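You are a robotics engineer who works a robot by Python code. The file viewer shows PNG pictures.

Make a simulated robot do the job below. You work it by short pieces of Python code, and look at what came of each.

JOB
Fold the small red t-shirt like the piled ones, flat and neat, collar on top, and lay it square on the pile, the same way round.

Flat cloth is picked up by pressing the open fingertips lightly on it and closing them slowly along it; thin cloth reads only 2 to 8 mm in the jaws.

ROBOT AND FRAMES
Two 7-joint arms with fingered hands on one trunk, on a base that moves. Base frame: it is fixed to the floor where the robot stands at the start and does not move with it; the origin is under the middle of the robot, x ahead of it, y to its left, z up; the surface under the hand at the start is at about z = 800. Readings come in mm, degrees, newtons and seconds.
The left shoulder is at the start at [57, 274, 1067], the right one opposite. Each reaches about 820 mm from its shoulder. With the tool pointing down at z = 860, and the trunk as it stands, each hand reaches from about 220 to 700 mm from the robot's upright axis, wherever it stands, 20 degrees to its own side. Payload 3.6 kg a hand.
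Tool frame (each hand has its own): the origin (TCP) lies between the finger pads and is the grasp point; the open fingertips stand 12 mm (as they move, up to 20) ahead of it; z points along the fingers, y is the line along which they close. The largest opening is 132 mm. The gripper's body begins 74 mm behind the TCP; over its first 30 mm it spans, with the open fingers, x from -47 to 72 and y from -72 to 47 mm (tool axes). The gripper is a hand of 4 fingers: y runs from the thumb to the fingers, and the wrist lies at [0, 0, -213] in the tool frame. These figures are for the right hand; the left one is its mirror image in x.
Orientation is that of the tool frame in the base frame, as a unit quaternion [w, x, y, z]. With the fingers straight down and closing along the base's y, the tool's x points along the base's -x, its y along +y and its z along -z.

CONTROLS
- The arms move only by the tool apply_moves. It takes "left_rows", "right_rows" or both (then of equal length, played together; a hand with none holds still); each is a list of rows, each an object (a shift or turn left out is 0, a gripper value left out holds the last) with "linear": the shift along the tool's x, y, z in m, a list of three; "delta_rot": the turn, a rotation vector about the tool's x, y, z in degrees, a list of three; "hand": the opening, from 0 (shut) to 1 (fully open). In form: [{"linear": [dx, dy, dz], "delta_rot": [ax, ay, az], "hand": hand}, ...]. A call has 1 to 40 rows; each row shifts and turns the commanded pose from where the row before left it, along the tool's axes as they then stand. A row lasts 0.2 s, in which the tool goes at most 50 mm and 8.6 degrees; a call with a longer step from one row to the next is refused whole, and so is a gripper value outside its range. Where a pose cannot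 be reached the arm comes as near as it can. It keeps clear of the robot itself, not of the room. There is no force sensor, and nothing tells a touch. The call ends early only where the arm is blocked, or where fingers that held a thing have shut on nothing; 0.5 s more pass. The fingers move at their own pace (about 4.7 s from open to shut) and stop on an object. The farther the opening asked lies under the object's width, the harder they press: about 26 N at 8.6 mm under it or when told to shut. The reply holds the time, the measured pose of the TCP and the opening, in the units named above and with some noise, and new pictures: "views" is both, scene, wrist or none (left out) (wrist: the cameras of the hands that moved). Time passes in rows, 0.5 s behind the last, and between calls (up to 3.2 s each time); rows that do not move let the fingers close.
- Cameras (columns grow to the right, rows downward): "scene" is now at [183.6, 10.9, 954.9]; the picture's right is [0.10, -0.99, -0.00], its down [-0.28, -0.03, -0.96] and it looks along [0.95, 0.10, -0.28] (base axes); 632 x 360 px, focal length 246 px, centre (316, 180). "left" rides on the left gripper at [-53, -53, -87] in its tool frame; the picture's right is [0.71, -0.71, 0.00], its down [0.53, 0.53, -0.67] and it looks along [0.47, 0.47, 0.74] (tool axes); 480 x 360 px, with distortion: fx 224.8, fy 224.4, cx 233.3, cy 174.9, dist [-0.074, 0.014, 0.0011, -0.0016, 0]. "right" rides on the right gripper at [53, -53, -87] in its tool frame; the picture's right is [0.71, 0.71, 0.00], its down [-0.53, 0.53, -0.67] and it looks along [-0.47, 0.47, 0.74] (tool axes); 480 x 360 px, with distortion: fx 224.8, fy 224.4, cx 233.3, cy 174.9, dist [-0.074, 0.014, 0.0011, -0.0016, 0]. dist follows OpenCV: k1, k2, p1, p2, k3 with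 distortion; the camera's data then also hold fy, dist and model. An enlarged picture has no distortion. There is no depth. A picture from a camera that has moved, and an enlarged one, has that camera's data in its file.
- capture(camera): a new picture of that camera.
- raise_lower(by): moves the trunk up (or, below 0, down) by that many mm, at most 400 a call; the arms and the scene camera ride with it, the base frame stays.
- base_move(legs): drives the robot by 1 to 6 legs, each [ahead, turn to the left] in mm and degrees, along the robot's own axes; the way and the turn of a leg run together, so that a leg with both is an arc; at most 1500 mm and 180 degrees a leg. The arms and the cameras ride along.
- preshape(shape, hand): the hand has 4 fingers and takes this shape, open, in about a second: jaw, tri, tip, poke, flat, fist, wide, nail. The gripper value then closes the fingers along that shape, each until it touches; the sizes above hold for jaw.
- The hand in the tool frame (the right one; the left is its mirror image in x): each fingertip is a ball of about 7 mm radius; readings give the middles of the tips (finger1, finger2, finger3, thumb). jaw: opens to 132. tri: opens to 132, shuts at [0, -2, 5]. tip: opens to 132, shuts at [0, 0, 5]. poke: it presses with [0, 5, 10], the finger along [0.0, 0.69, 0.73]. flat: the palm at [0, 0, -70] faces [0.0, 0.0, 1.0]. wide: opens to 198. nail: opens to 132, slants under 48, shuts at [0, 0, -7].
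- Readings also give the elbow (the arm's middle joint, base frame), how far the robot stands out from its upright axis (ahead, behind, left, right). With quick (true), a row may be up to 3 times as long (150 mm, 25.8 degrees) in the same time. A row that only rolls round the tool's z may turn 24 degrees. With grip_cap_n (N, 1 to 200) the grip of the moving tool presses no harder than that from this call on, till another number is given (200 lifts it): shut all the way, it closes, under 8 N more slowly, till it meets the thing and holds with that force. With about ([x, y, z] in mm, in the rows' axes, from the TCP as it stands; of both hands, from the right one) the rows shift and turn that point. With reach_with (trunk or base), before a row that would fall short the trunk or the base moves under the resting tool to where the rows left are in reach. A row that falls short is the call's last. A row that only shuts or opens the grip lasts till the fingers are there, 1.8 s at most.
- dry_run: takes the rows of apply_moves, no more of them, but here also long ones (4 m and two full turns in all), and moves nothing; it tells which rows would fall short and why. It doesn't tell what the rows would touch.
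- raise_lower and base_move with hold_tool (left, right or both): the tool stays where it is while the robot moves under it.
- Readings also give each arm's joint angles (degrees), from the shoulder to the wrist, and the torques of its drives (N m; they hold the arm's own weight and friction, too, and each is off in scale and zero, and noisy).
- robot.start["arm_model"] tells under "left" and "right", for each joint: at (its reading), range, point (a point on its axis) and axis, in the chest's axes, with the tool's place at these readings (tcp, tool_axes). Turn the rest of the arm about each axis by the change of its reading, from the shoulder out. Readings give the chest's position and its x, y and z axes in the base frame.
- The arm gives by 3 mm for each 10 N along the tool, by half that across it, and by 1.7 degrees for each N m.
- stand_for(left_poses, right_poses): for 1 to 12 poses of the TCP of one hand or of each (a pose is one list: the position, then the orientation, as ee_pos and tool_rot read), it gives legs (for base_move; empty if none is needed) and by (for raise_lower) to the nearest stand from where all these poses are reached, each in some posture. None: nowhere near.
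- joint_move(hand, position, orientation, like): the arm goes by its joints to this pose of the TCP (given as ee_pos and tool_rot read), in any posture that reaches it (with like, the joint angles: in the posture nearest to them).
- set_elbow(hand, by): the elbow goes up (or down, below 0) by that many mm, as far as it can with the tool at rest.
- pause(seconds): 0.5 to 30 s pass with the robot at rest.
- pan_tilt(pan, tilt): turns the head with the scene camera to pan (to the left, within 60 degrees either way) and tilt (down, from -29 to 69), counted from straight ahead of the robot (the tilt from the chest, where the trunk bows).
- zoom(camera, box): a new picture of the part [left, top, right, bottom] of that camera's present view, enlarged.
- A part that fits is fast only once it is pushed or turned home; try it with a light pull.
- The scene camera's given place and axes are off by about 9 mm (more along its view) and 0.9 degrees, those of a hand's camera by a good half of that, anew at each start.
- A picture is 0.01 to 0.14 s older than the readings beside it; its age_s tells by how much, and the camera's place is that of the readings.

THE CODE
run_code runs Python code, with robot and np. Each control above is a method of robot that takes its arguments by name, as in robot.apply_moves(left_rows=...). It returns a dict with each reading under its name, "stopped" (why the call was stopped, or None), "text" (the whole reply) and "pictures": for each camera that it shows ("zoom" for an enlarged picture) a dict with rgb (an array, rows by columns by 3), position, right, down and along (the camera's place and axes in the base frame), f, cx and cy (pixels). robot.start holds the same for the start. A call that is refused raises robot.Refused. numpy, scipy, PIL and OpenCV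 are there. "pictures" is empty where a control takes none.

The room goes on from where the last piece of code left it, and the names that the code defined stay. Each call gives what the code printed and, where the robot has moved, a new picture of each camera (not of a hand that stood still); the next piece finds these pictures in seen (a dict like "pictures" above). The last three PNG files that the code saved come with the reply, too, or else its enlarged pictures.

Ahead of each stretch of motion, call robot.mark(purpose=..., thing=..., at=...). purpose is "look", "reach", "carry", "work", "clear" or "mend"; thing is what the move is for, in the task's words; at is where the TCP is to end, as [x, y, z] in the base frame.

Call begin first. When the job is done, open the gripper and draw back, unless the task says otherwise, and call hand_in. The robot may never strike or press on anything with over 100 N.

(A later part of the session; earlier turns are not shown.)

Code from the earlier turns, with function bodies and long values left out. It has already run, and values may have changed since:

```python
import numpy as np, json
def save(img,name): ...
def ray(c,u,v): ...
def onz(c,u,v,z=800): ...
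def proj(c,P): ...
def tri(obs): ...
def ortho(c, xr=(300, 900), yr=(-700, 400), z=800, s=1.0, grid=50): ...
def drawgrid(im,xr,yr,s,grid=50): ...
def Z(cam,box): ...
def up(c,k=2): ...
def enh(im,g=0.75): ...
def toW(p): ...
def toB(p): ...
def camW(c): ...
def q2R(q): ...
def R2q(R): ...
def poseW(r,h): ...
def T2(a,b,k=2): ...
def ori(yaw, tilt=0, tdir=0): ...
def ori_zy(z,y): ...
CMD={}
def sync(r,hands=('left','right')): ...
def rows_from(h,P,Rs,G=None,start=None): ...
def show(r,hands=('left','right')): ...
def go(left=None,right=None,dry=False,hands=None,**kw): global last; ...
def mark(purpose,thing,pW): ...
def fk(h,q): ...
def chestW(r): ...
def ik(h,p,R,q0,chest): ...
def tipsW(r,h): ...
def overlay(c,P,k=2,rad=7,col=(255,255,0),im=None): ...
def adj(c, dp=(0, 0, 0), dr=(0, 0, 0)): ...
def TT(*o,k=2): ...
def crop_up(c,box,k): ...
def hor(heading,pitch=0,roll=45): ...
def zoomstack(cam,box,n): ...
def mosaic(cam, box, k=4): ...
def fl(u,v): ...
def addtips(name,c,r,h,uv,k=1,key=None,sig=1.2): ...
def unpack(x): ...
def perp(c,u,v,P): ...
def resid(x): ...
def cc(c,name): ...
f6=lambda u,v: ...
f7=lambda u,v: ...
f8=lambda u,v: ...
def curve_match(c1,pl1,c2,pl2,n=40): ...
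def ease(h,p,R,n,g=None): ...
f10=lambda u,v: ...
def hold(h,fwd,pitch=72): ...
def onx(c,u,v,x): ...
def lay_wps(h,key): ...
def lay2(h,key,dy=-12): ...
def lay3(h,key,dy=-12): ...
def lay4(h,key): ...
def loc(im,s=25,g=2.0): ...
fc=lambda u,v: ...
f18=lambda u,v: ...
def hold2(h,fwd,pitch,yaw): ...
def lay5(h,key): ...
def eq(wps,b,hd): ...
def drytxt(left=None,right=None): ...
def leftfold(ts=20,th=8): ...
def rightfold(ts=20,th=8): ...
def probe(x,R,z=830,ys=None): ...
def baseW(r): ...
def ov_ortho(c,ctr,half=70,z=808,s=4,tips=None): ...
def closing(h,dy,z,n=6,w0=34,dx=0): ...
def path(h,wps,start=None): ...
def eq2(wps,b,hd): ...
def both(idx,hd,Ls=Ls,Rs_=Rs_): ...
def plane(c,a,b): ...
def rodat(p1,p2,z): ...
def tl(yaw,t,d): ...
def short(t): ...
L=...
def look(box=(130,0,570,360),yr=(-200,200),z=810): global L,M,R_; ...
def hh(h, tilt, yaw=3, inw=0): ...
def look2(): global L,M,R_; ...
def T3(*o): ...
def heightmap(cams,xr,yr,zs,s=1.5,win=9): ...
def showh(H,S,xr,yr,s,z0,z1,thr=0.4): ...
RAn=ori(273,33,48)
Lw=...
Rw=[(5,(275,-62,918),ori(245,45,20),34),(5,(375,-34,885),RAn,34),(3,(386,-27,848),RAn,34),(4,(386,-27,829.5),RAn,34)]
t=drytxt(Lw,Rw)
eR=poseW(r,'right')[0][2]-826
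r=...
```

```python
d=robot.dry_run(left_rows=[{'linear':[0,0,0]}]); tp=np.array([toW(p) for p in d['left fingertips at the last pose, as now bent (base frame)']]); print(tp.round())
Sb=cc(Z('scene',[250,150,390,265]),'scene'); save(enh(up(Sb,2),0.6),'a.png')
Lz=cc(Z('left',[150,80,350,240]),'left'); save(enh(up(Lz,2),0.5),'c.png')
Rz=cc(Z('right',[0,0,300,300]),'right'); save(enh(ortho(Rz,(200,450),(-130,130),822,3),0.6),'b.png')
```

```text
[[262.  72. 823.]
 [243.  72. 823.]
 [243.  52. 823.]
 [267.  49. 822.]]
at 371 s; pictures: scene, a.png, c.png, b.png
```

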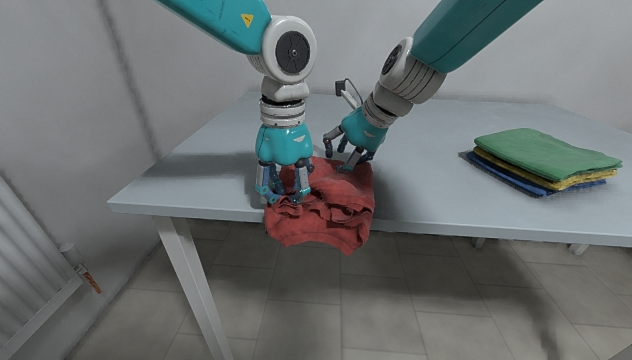

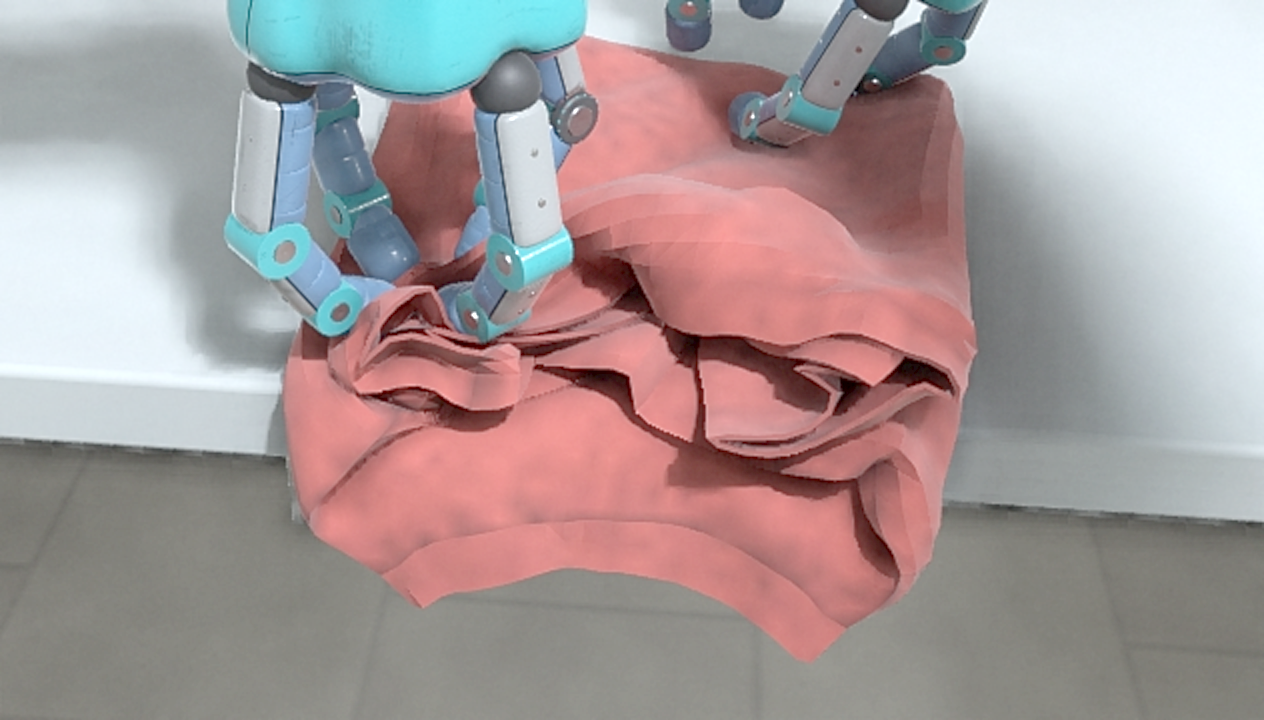

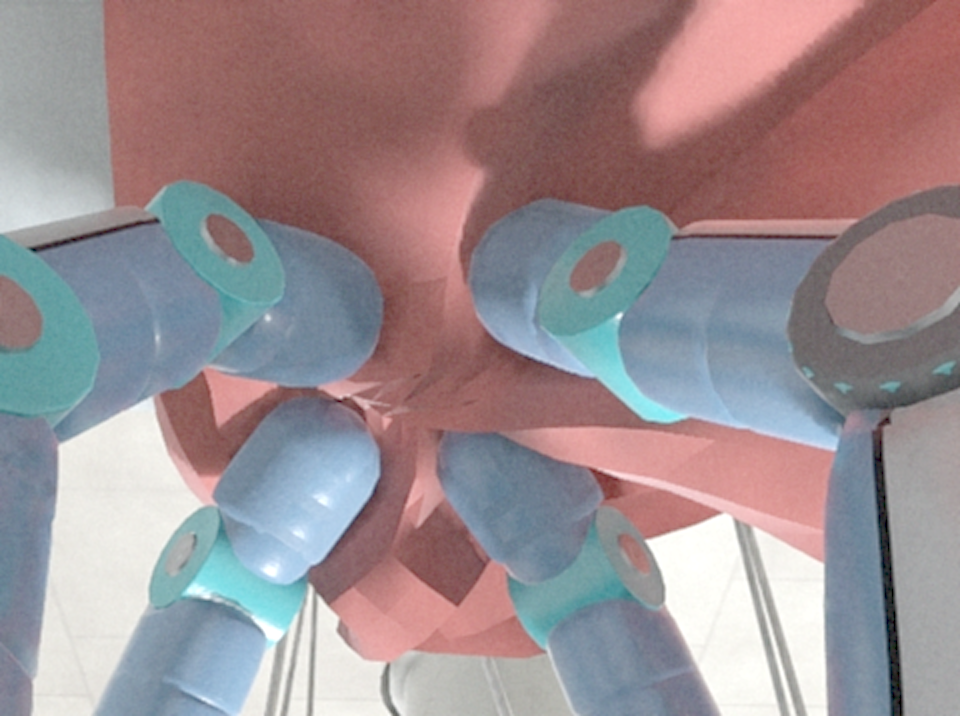

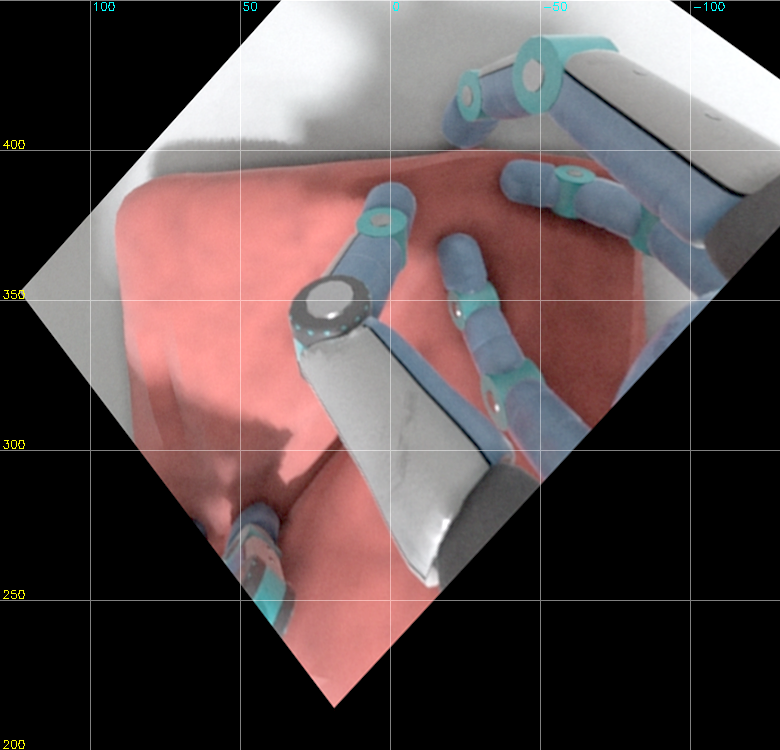

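```python
mark('mend','red t-shirt, hem',(241,62,825))
Lw=[(6,(241,62,825),None,132),(2,(238,63,858),None,132),(5,(275,95,905),hh('left',10,-20),20)]
print(drytxt(left=Lw))
r=go(left=Lw); look2()
Sb=cc(Z('scene',[250,150,390,265]),'scene'); save(enh(up(Sb,2),0.6),'a.png')
Rz=cc(Z('right',[0,0,300,300]),'right'); save(np.hstack([enh(ortho(c,(170,450),(-130,130),822,2.5),0.6) for c in (L,Rz)]),'b.png')
```

```text
every row is in reach
left 13 rows, max step 19.7 mm 5.0 deg
t 374.3 stopped None
left p [274.5  95.9 904.6] err [-0.5  0.9 -0.4] z [ 0.17 -0.06 -0.98] y [-0.41  0.9  -0.13] w 46.8 q [100.0, 30.0, -108.0, 78.0, -77.0, 53.0, -6.0] elb [  70.  303. 1247.]
chest [-251.  -28. 1178.]
at 377 s; pictures: scene, left, c.png, a.png, b.png
```

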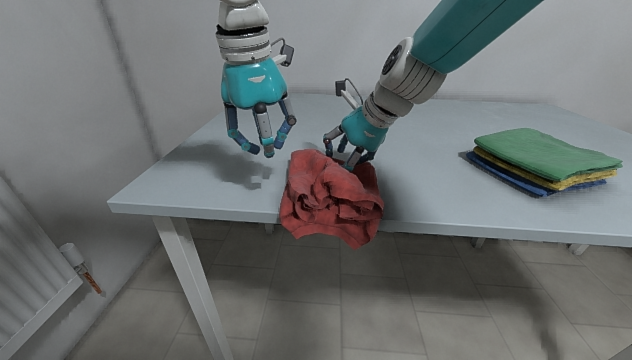

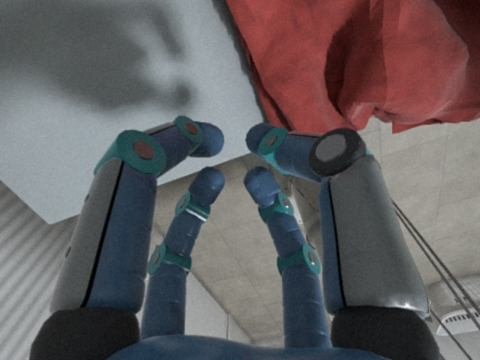

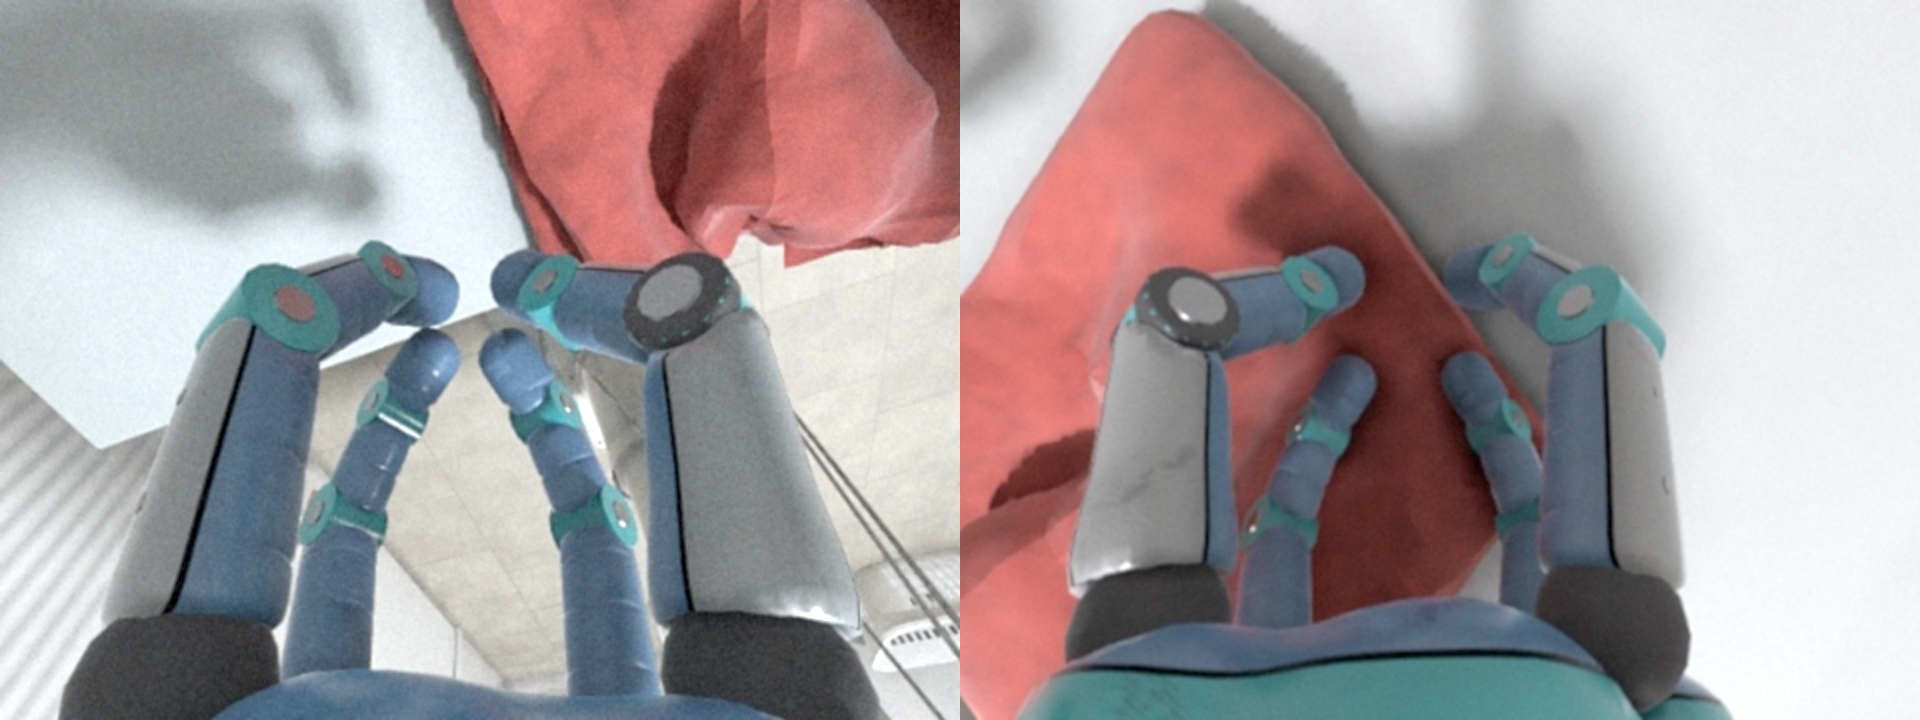

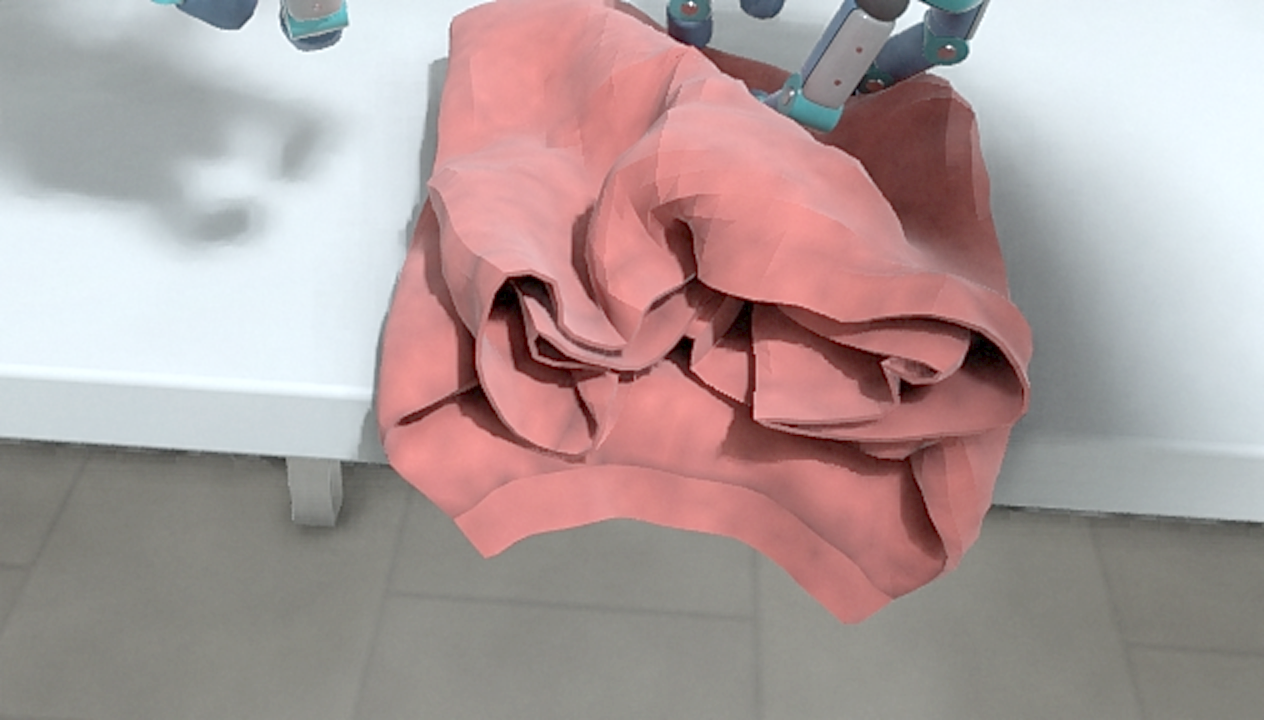

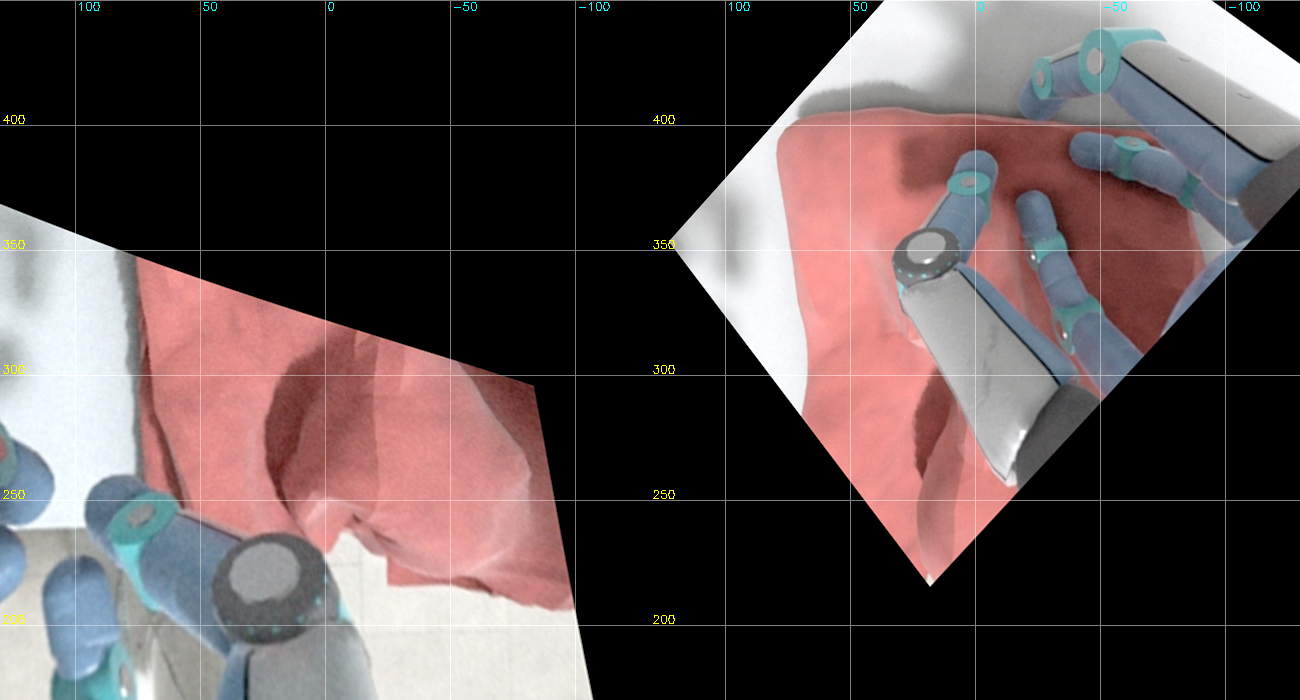

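```python
mark('mend','red t-shirt, hem corners',(165,-85,875))
Lw=[(3,(255,92,908),hh('left',20,-10),44),(6,(200,70,900),hh('left',45,0),44),(6,(165,55,875),hh('left',64,0),44)]
Rw=[(3,(378,-36,885),None,44),(6,(270,-80,925),ori(245,45,20),44),(6,(165,-85,875),hh('right',64,0),44)]
t=drytxt(Lw,Rw);print(t[:700])
def look3():
    global Sb,Lz,Rz
    Sb=cc(Z('scene',[265,135,405,260]),'scene'); save(enh(up(Sb,2),0.6),'a.png')
    Lz=cc(Z('left',[170,20,450,230]),'left');Rz=cc(Z('right',[30,20,310,230]),'right')
    save(np.hstack([enh(up(Lz,2),0.6),enh(up(Rz,2),0.6)]),'c.png')
if 'every row' in t:
    r=go(left=Lw,right=Rw); look3()
```

```text
every row is in reach
left 15 rows, max step 11.0 mm 4.7 deg
right 15 rows, max step 24.9 mm 5.1 deg
t 380.3 stopped None
left p [164.5  55.4 874.4] err [-0.5  0.4 -0.6] z [ 0.9  -0.   -0.43] y [-0.31  0.71 -0.64] w 42.5 q [94.0, 11.0, -124.0, 116.0, -162.0, 95.0, 102.0] elb [  76.  219. 1184.]
right p [165.5 -84.7 874.8] err [ 0.5  0.3 -0.2] z [ 0.9  -0.   -0.44] y [-0.31 -0.71 -0.63] w 43.5 q [95.0, 10.0, -126.0, 119.0, -153.0, 102.0, 112.0] elb [ 114. -211. 1188.]
chest [-250.  -28. 1179.]
at 380 s; pictures: scene, right, left, a.png, c.png
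```

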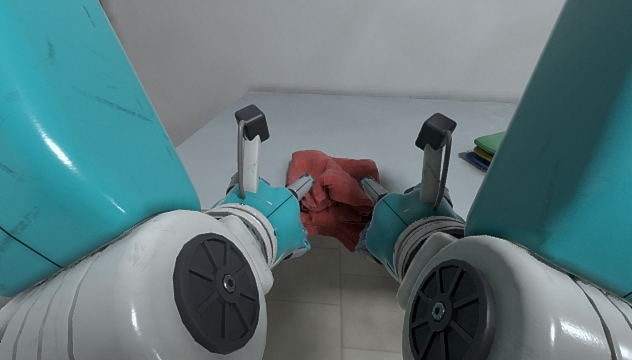

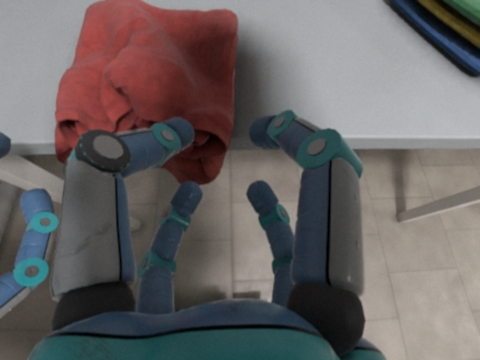

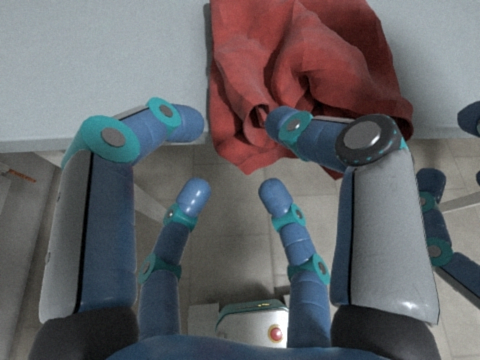

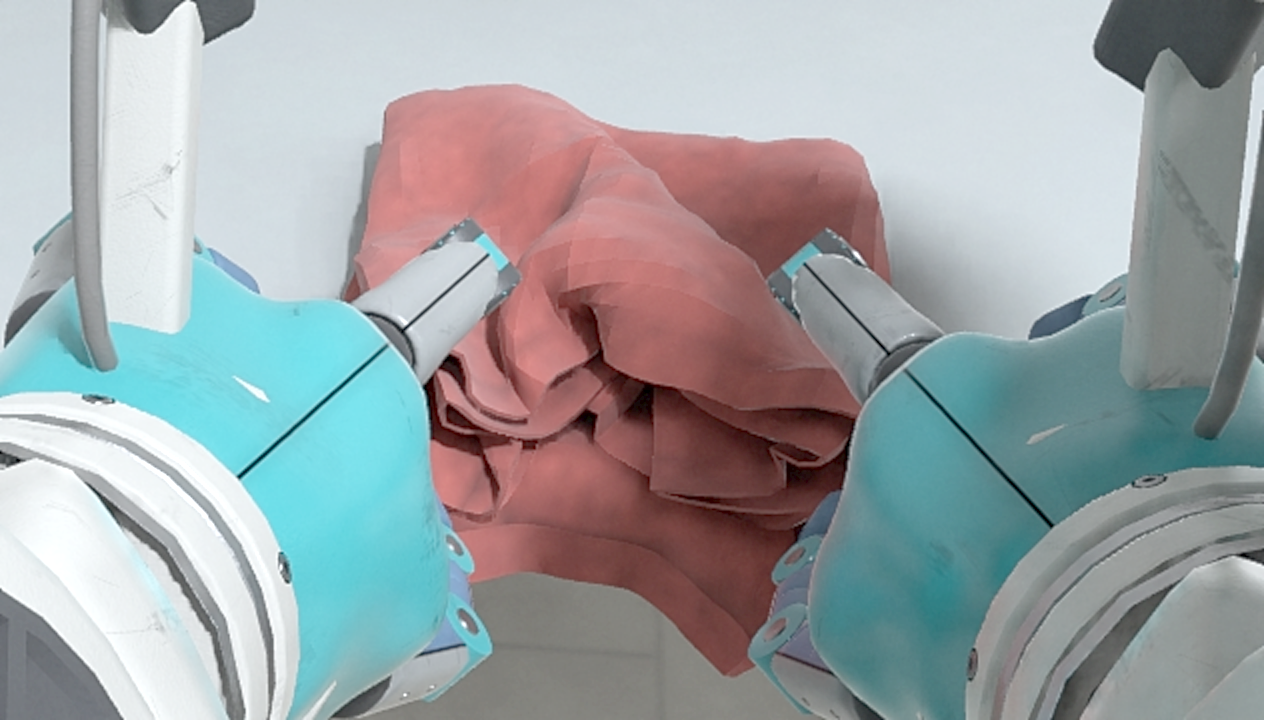

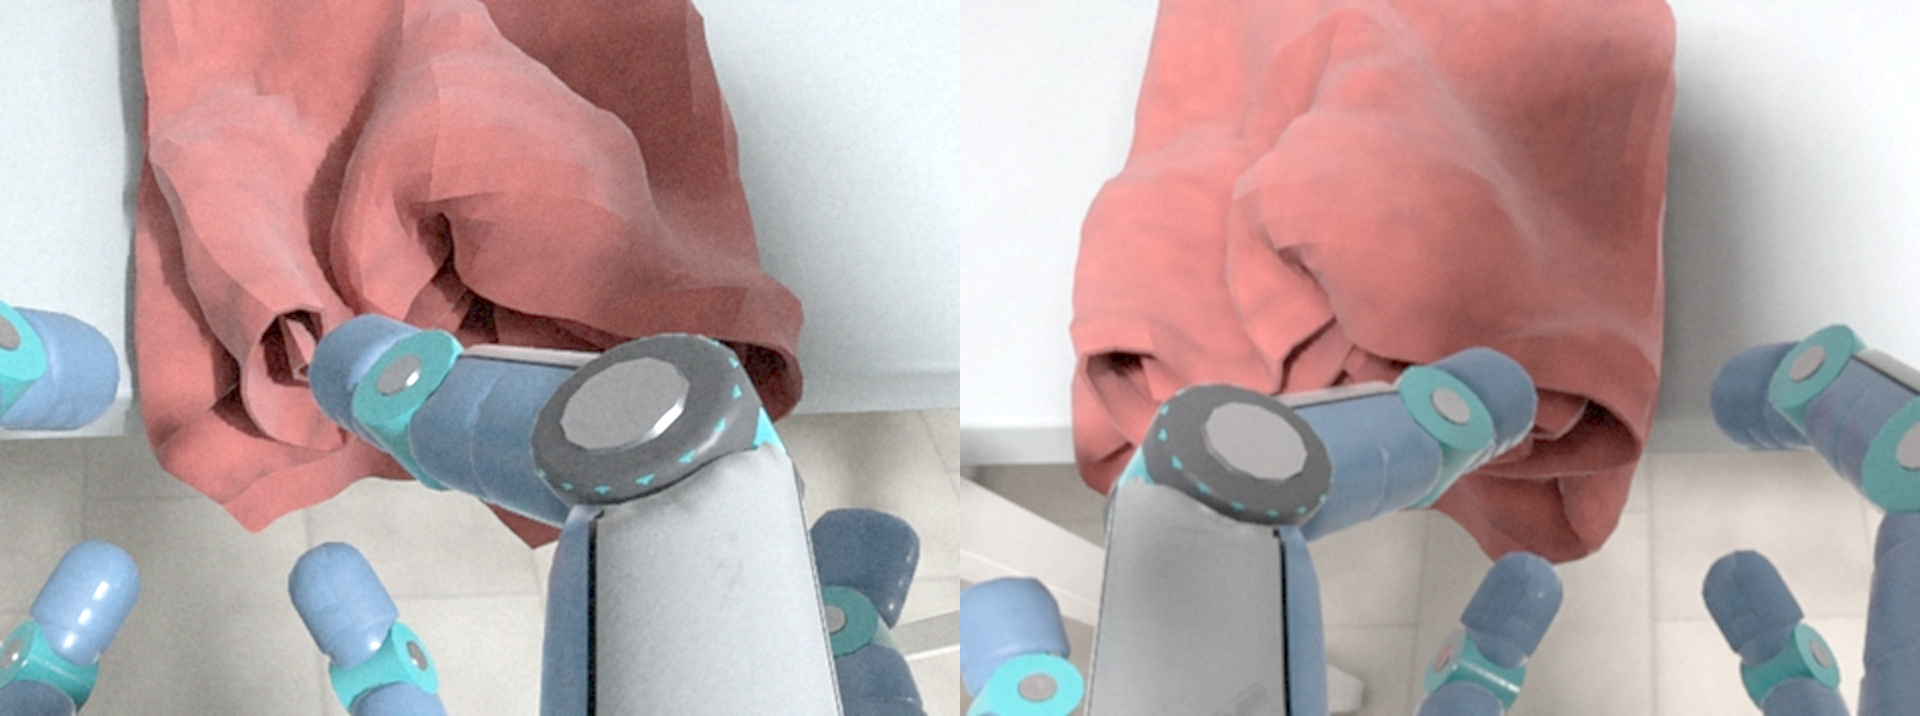

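```python
S2x=lambda u,v:(Sb,u,v)
for n,o in [('L tube top-left',[(Lz,278,315),(Rz,122,355)]),('L tube top-right',[(Lz,318,307),(Rz,192,355)]),
 ('L shoulder kink',[(Lz,152,140),(Rz,150,178)]),
 ('mound crease',[(Lz,432,215),(Rz,318,248),(Sb,580,305)]),('notch',[(Lz,455,265),(Rz,375,315),(Sb,603,352)]),
 ('mound top',[(Lz,440,60),(Rz,370,115)]),('R tube far',[(Lz,800,305),(Rz,688,375)]),('R tube low',[(Lz,790,410),(Rz,680,455)]),
 ('Rtip',[(Lz,533,548),(Sb,727,675)]),('R flap end',[(Rz,583,438),(Sb,785,462)]),('Lflap low',[(Lz,335,447),(Sb,492,518)])]:
    print(n,TT(*o))
for z in (790,800): print('Ltip',onz(Lz,250/2,531/2,z).round(),'Lsh',onz(Lz,160/2,468/2,z).round(),'Rsh',onz(Rz,655/2,525/2,z).round())
save(np.hstack([enh(ortho(c,(170,450),(-130,110),z,2.5,20),0.6) for c,z in ((Lz,835),(Sb,835),(Rz,835))]),'b.png')
```

```text
L tube top-left (array([221. ,  41.5, 847.2]), array([2.2, 2.2]))
L tube top-right (array([226.9,  31.5, 841.2]), array([3.4, 3.4]))
L shoulder kink (array([300.8,  73.2, 825.7]), array([2.7, 2.7]))
mound crease (array([252.2,   1.2, 846.2]), array([3.3, 2.6, 4.7]))
notch (array([246. ,  -7.1, 833.9]), array([4.5, 4.7, 3.9]))
mound top (array([297.9,  -2. , 849.6]), array([3.7, 3.7]))
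R tube far (array([230.9, -86.2, 832.6]), array([6.8, 6.8]))
R tube low (array([210. , -84.5, 823.6]), array([4.4, 4.4]))
Rtip (array([206.4, -52.2, 754.2]), array([1.2, 1.2]))
R flap end (array([205.1, -60.7, 834.3]), array([1.8, 1.8]))
Lflap low (array([225.6,  17.9, 787.5]), array([1.3, 1.3]))
Ltip [196.  45. 790.] Lsh [216.  71. 790.] Rsh [200. -77. 790.]
Ltip [192.  46. 800.] Lsh [211.  70. 800.] Rsh [196. -78. 800.]
at 380 s; pictures: b.png
```

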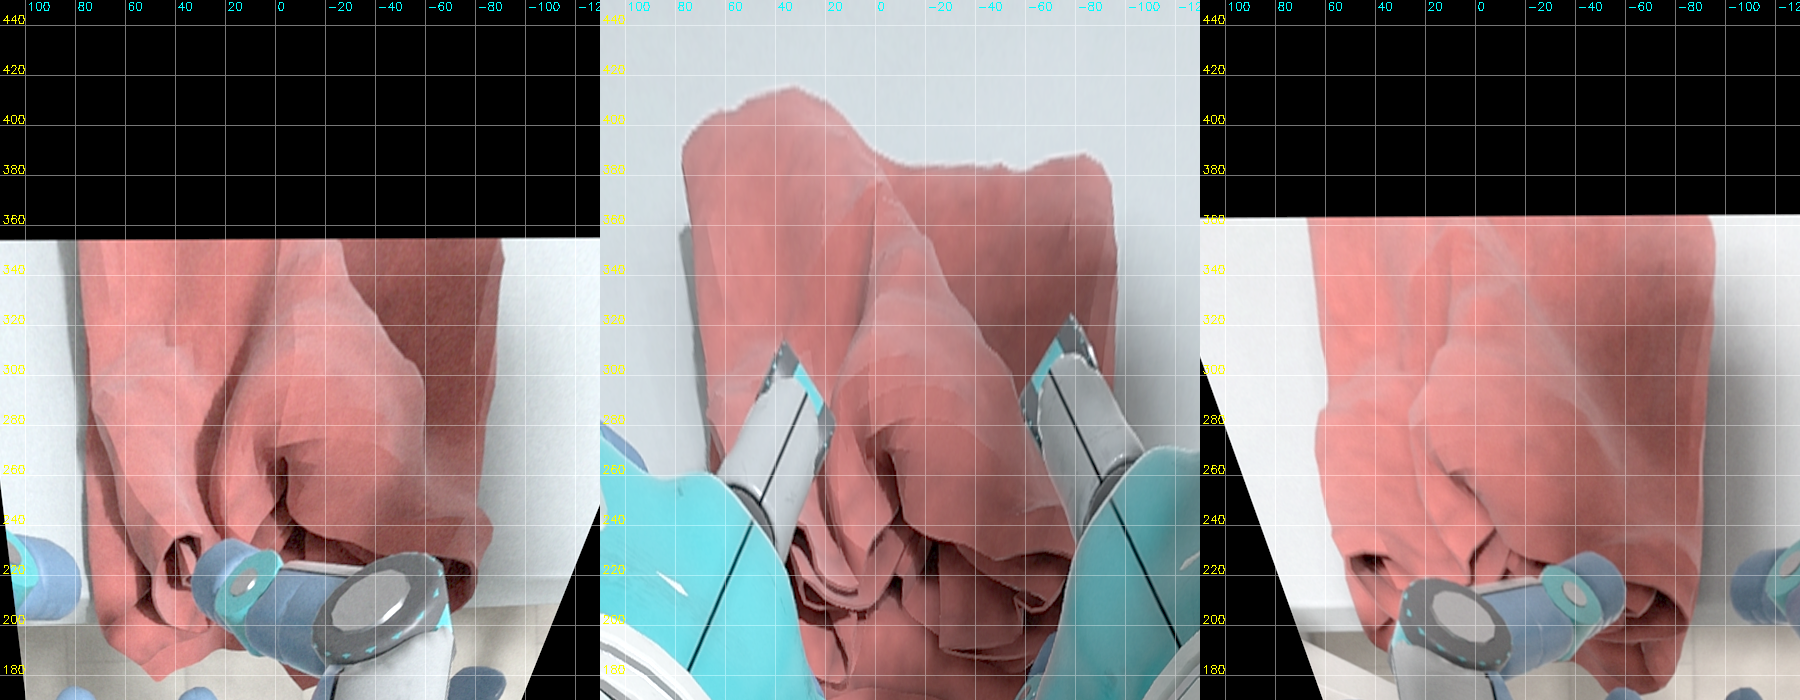

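```python
So=cc(Z('scene',[250,150,390,265]),'scene')   # same camera as the earlier enlarged picture
print('edge scene',[onz(So,u/2,v/2,801).round() for u,v in [(20,368),(360,390),(1050,440),(1250,452)]])
print('edge L',[onz(Lz,u/2,v/2,801).round() for u,v in [(10,415),(125,400),(830,378),(950,372)]],'edge R',[onz(Rz,u/2,v/2,801).round() for u,v in [(10,428),(100,428),(705,420),(745,420)]])
for n,o in [('Rsh corner',[(Rz,655,525),(So,962,552)]),('Rsh 2',[(Rz,632,552),(So,945,572)]),('Rtip',[(Lz,533,548),(So,850,622)]),('Ltip',[(Lz,250,531),(So,487,557)]),('Lsh',[(Lz,160,468),(So,388,460)]),('R loop top',[(Rz,598,482),(So,912,458)]),('Ltube',[(Lz,278,315),(So,512,275)]),('Lflap',[(Lz,335,447),(So,585,456)]),('Rtube',[(Rz,680,455),(So,1027,408)])]:
    print(n,TT(*o))
R3=cc(Z('right',[160,100,280,200]),'right'); save(enh(up(R3,2),0.5),'c.png')
```

```text
edge scene [array([231., 168., 801.]), array([235.,  76., 801.]), array([ 240., -106.,  801.]), array([ 242., -157.,  801.])]
edge L [array([227., 113., 801.]), array([232.,  81., 801.]), array([ 240., -123.,  801.]), array([ 243., -158.,  801.])] edge R [array([227., 109., 801.]), array([227.,  83., 801.]), array([229., -92., 801.]), array([ 229., -104.,  801.])]
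Rsh corner (array([194.1, -78.4, 803.7]), array([0.6, 0.6]))
Rsh 2 (array([185.2, -73. , 806. ]), array([1.1, 1.1]))
Rtip (array([208. , -54.7, 756. ]), array([4.8, 4.8]))
Ltip (array([206. ,  40.5, 771.2]), array([3.9, 3.9]))
Lsh (array([215.9,  67.5, 793.1]), array([3.5, 3.5]))
R loop top (array([195.5, -64.7, 829. ]), array([0.9, 0.9]))
Ltube (array([232.7,  37.4, 841. ]), array([4.1, 4.1]))
Lflap (array([225. ,  16.8, 791.2]), array([3.4, 3.4]))
Rtube (array([189.8, -85.3, 851.7]), array([0.1, 0.1]))
at 380 s; pictures: c.png
```

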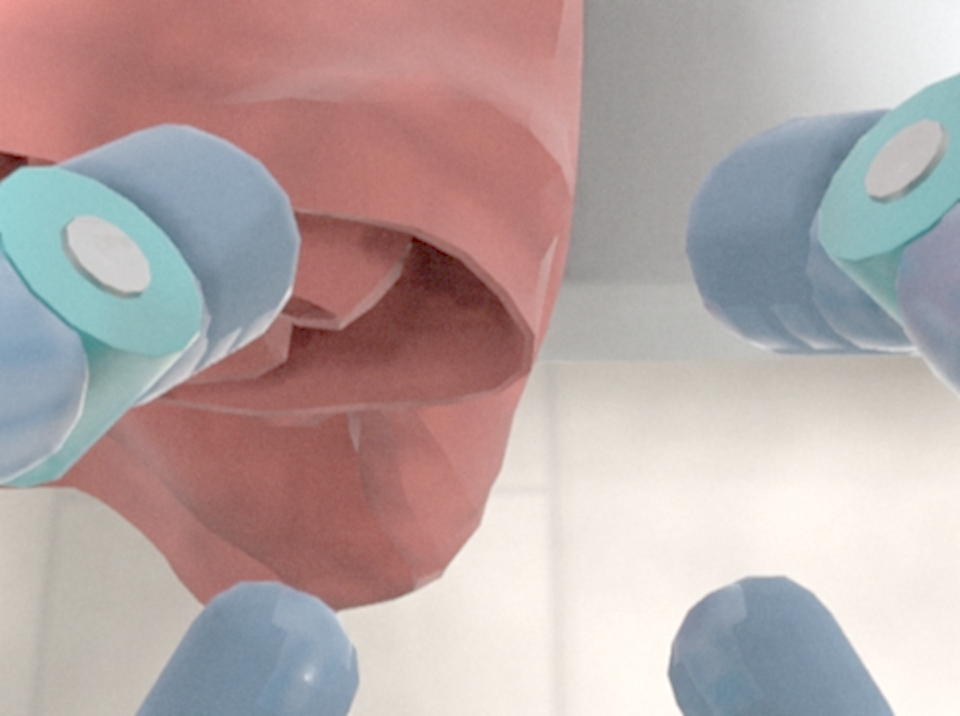

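```python
def half(w): return (w+14)/2/np.sqrt(2)
Rc_=hh('right',65,0)
Rw=[(9,(163,-116,832),Rc_,132),(7,(172,-122,804),Rc_,132),(6,(228,-122,804),Rc_,132)]
t=drytxt(right=Rw+[(6,(219,-77,815),hh('right',58,0),0)]);print(t[:700])
if 'every row' in t:
    mark('reach','red t-shirt, right shoulder and hem',(228,-122,804))
    r=go(right=Rw); print(tipsW(r,'right').round(1))
    Sb=cc(Z('scene',[300,165,430,275]),'scene'); save(enh(up(Sb,2),0.6),'a.png')
    L=cc(robot.capture(camera='left')['pictures']['left'],'left');R_=cc(robot.capture(camera='right')['pictures']['right'],'right')
    save(np.hstack([enh(up(L,2),0.6),enh(up(R_,2),0.6)]),'c.png')
```

```text
every row is in reach
right 22 rows, max step 12.9 mm 0.1 deg
t 385.1 stopped None
right p [ 228.8 -121.8  803.7] err [ 0.8  0.2 -0.3] z [ 0.91  0.   -0.42] y [-0.3  -0.71 -0.64] w 131.4 q [88.0, 12.0, -137.0, 104.0, -163.0, 89.0, 113.0] elb [ 117. -236. 1148.]
chest [-250.  -28. 1178.]
[[ 255.6 -174.2  848. ]
 [ 212.1 -173.7  754.5]
 [ 211.7  -70.8  755. ]
 [ 254.5  -70.3  847.9]]
at 385 s; pictures: scene, right, a.png, c.png
```

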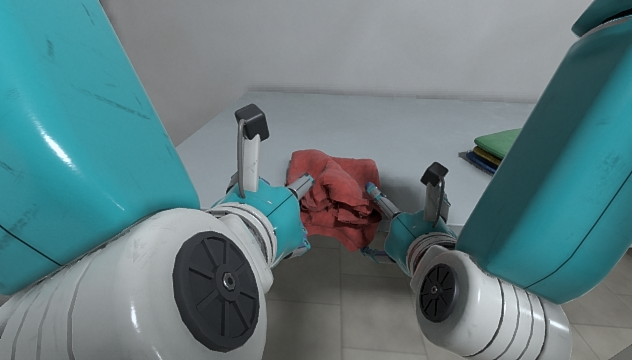

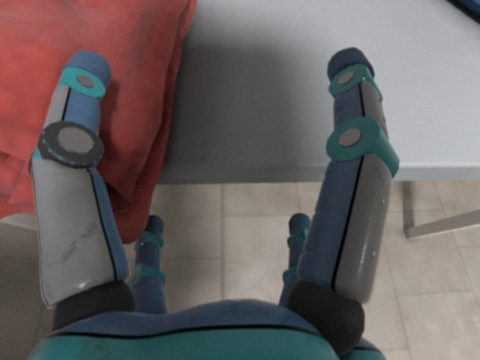

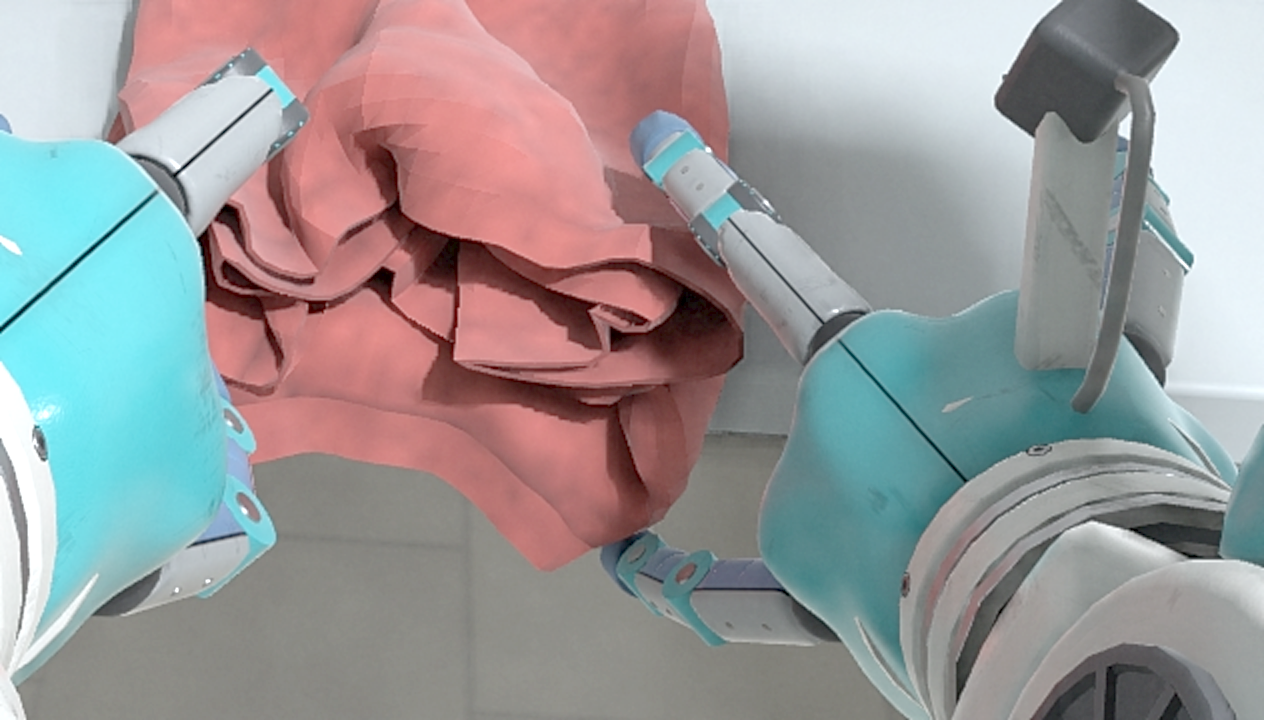

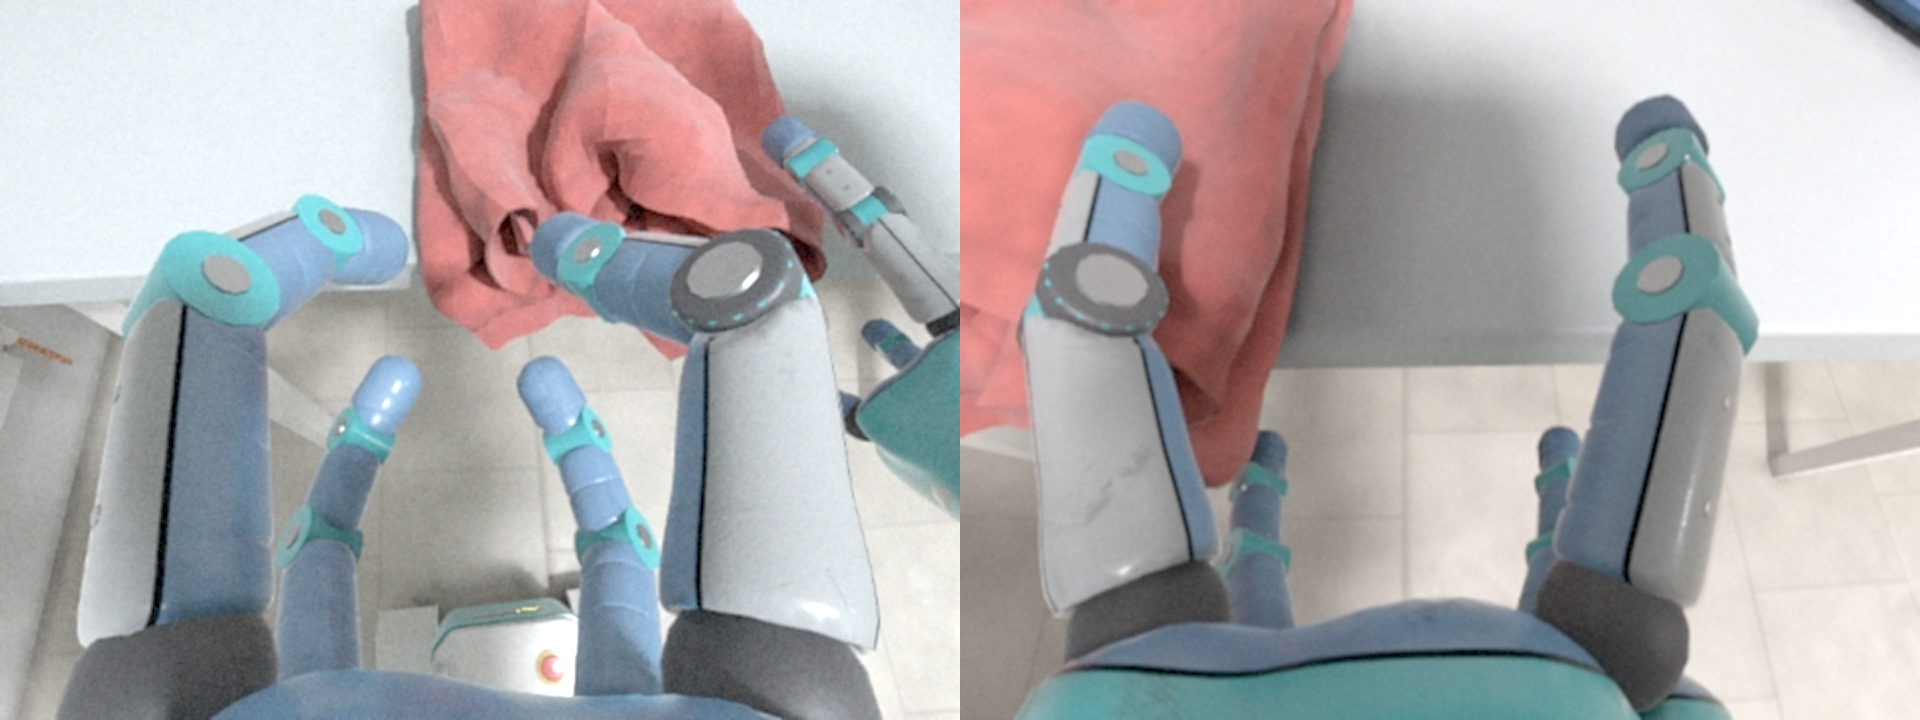

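```python
R4=cc(Z('right',[90,150,210,270]),'right'); save(enh(up(R4,2),0.5),'c.png'); print(R4['rgb'].shape,R4['position'])
save(np.hstack([enh(ortho(c,(170,260),(-110,-40),z,5,10),0.5) for c in (R3,R4) for z in (780,)]+[enh(ortho(c,(170,260),(-110,-40),z,5,10),0.5) for c in (R3,R4) for z in (800,)]),'b.png')
```

```text
(358, 480, 3) [ 181.34192142 -124.98083105  909.22563908]
at 385 s; pictures: c.png, b.png
```

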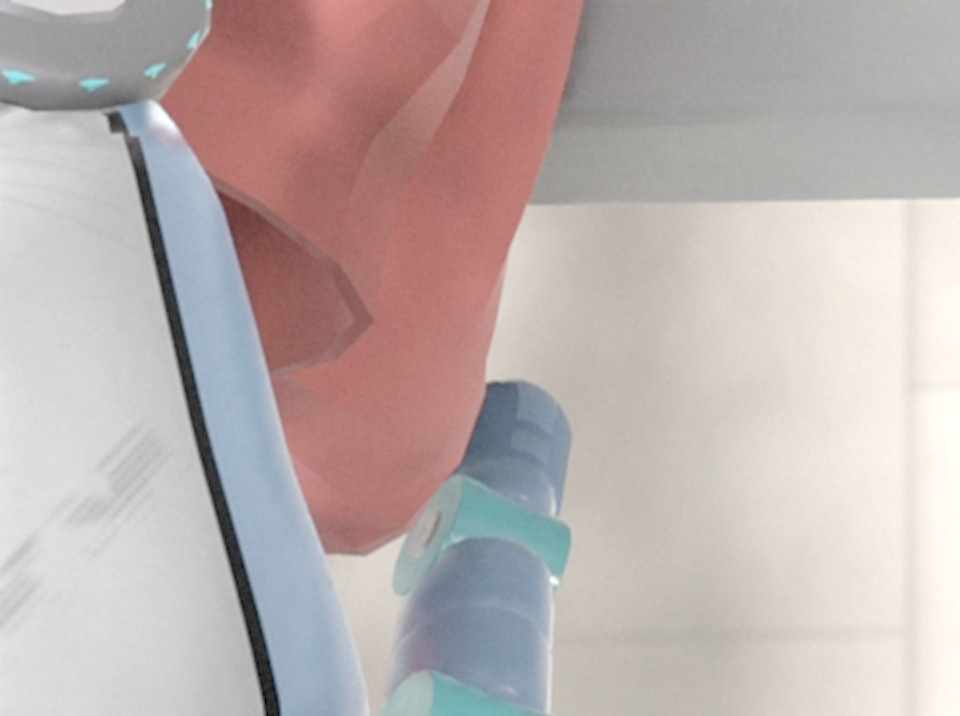

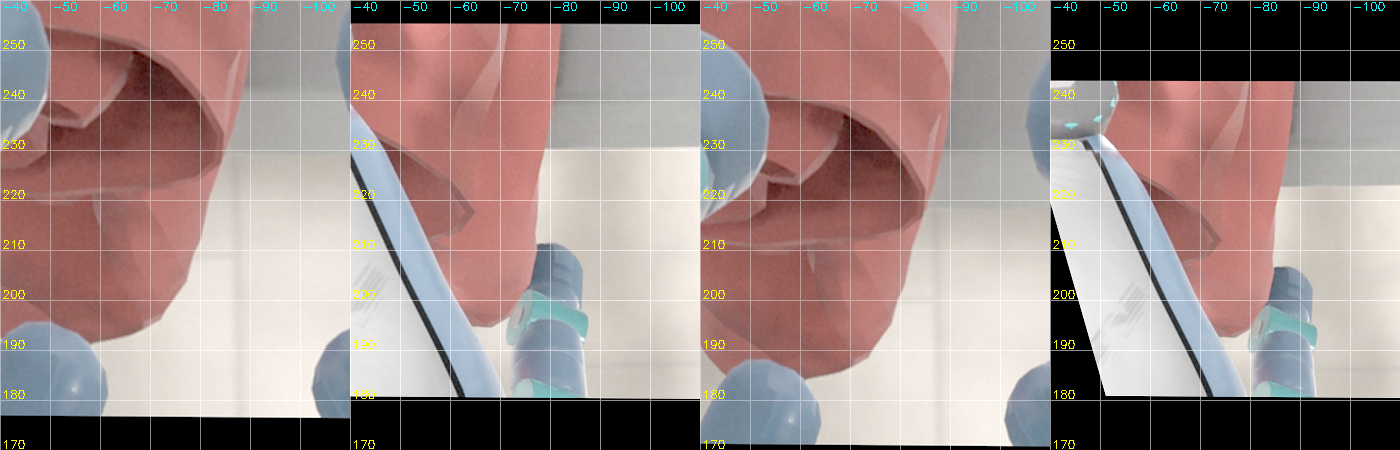

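```python
def clamp_path(h,yin,p_end,tilt0,tilt1,w0,n,wend=6,pre=2):
    p0,_=CMD[h]; s=1 if h=='left' else -1; P=[];Rs=[];G=[]
    y0=p0[1]-s*half(w0)
    for i in range(1,n+1):
        u=i/n; w=w0+(wend-w0)*u; yi=y0+(yin-y0)*min(1,i/pre)
        P.append([p0[0]+(p_end[0]-p0[0])*u,yi+s*half(w),p0[2]+(p_end[1]-p0[2])*u]); Rs.append(hh(h,tilt0+(tilt1-tilt0)*u,0)); G.append(0. if w<20 else w/132)
    for i in range(2): P.append(P[-1]);Rs.append(Rs[-1]);G.append(0.)
    return np.array(P),np.array(Rs),G
cp=clamp_path('right',-63,(219,815),65,61,132,23,pre=4)
print(drytxt(right=cp)[:300])
mark('reach','red t-shirt, right shoulder and hem',cp[0][-1])
r=go(right=cp); print(tipsW(r,'right').round(1))
Sb=cc(Z('scene',[280,150,420,270]),'scene'); save(enh(up(Sb,2),0.6),'a.png')
L=cc(robot.capture(camera='left')['pictures']['left'],'left');R_=cc(Z('right',[80,40,380,265]),'right')
save(np.hstack([enh(up(L,2),0.6)[:716],enh(up(R_,2),0.6)[:716]]),'c.png')
```

```text
every row is in reach
right 25 rows, max step 3.8 mm 0.2 deg
t 390.5 stopped None
right p [218.8 -70.  815. ] err [-0.2  0.1  0. ] z [ 0.88  0.   -0.48] y [-0.34 -0.71 -0.62] w 1.9 q [91.0, 8.0, -130.0, 102.0, -156.0, 86.0, 108.0] elb [ 112. -211. 1159.]
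chest [-250.  -28. 1178.]
[[227.8 -76.3 818.2]
 [223.2 -76.2 805.8]
 [220.6 -63.1 805.2]
 [227.7 -61.8 819.2]]
at 391 s; pictures: scene, right, a.png, c.png
```

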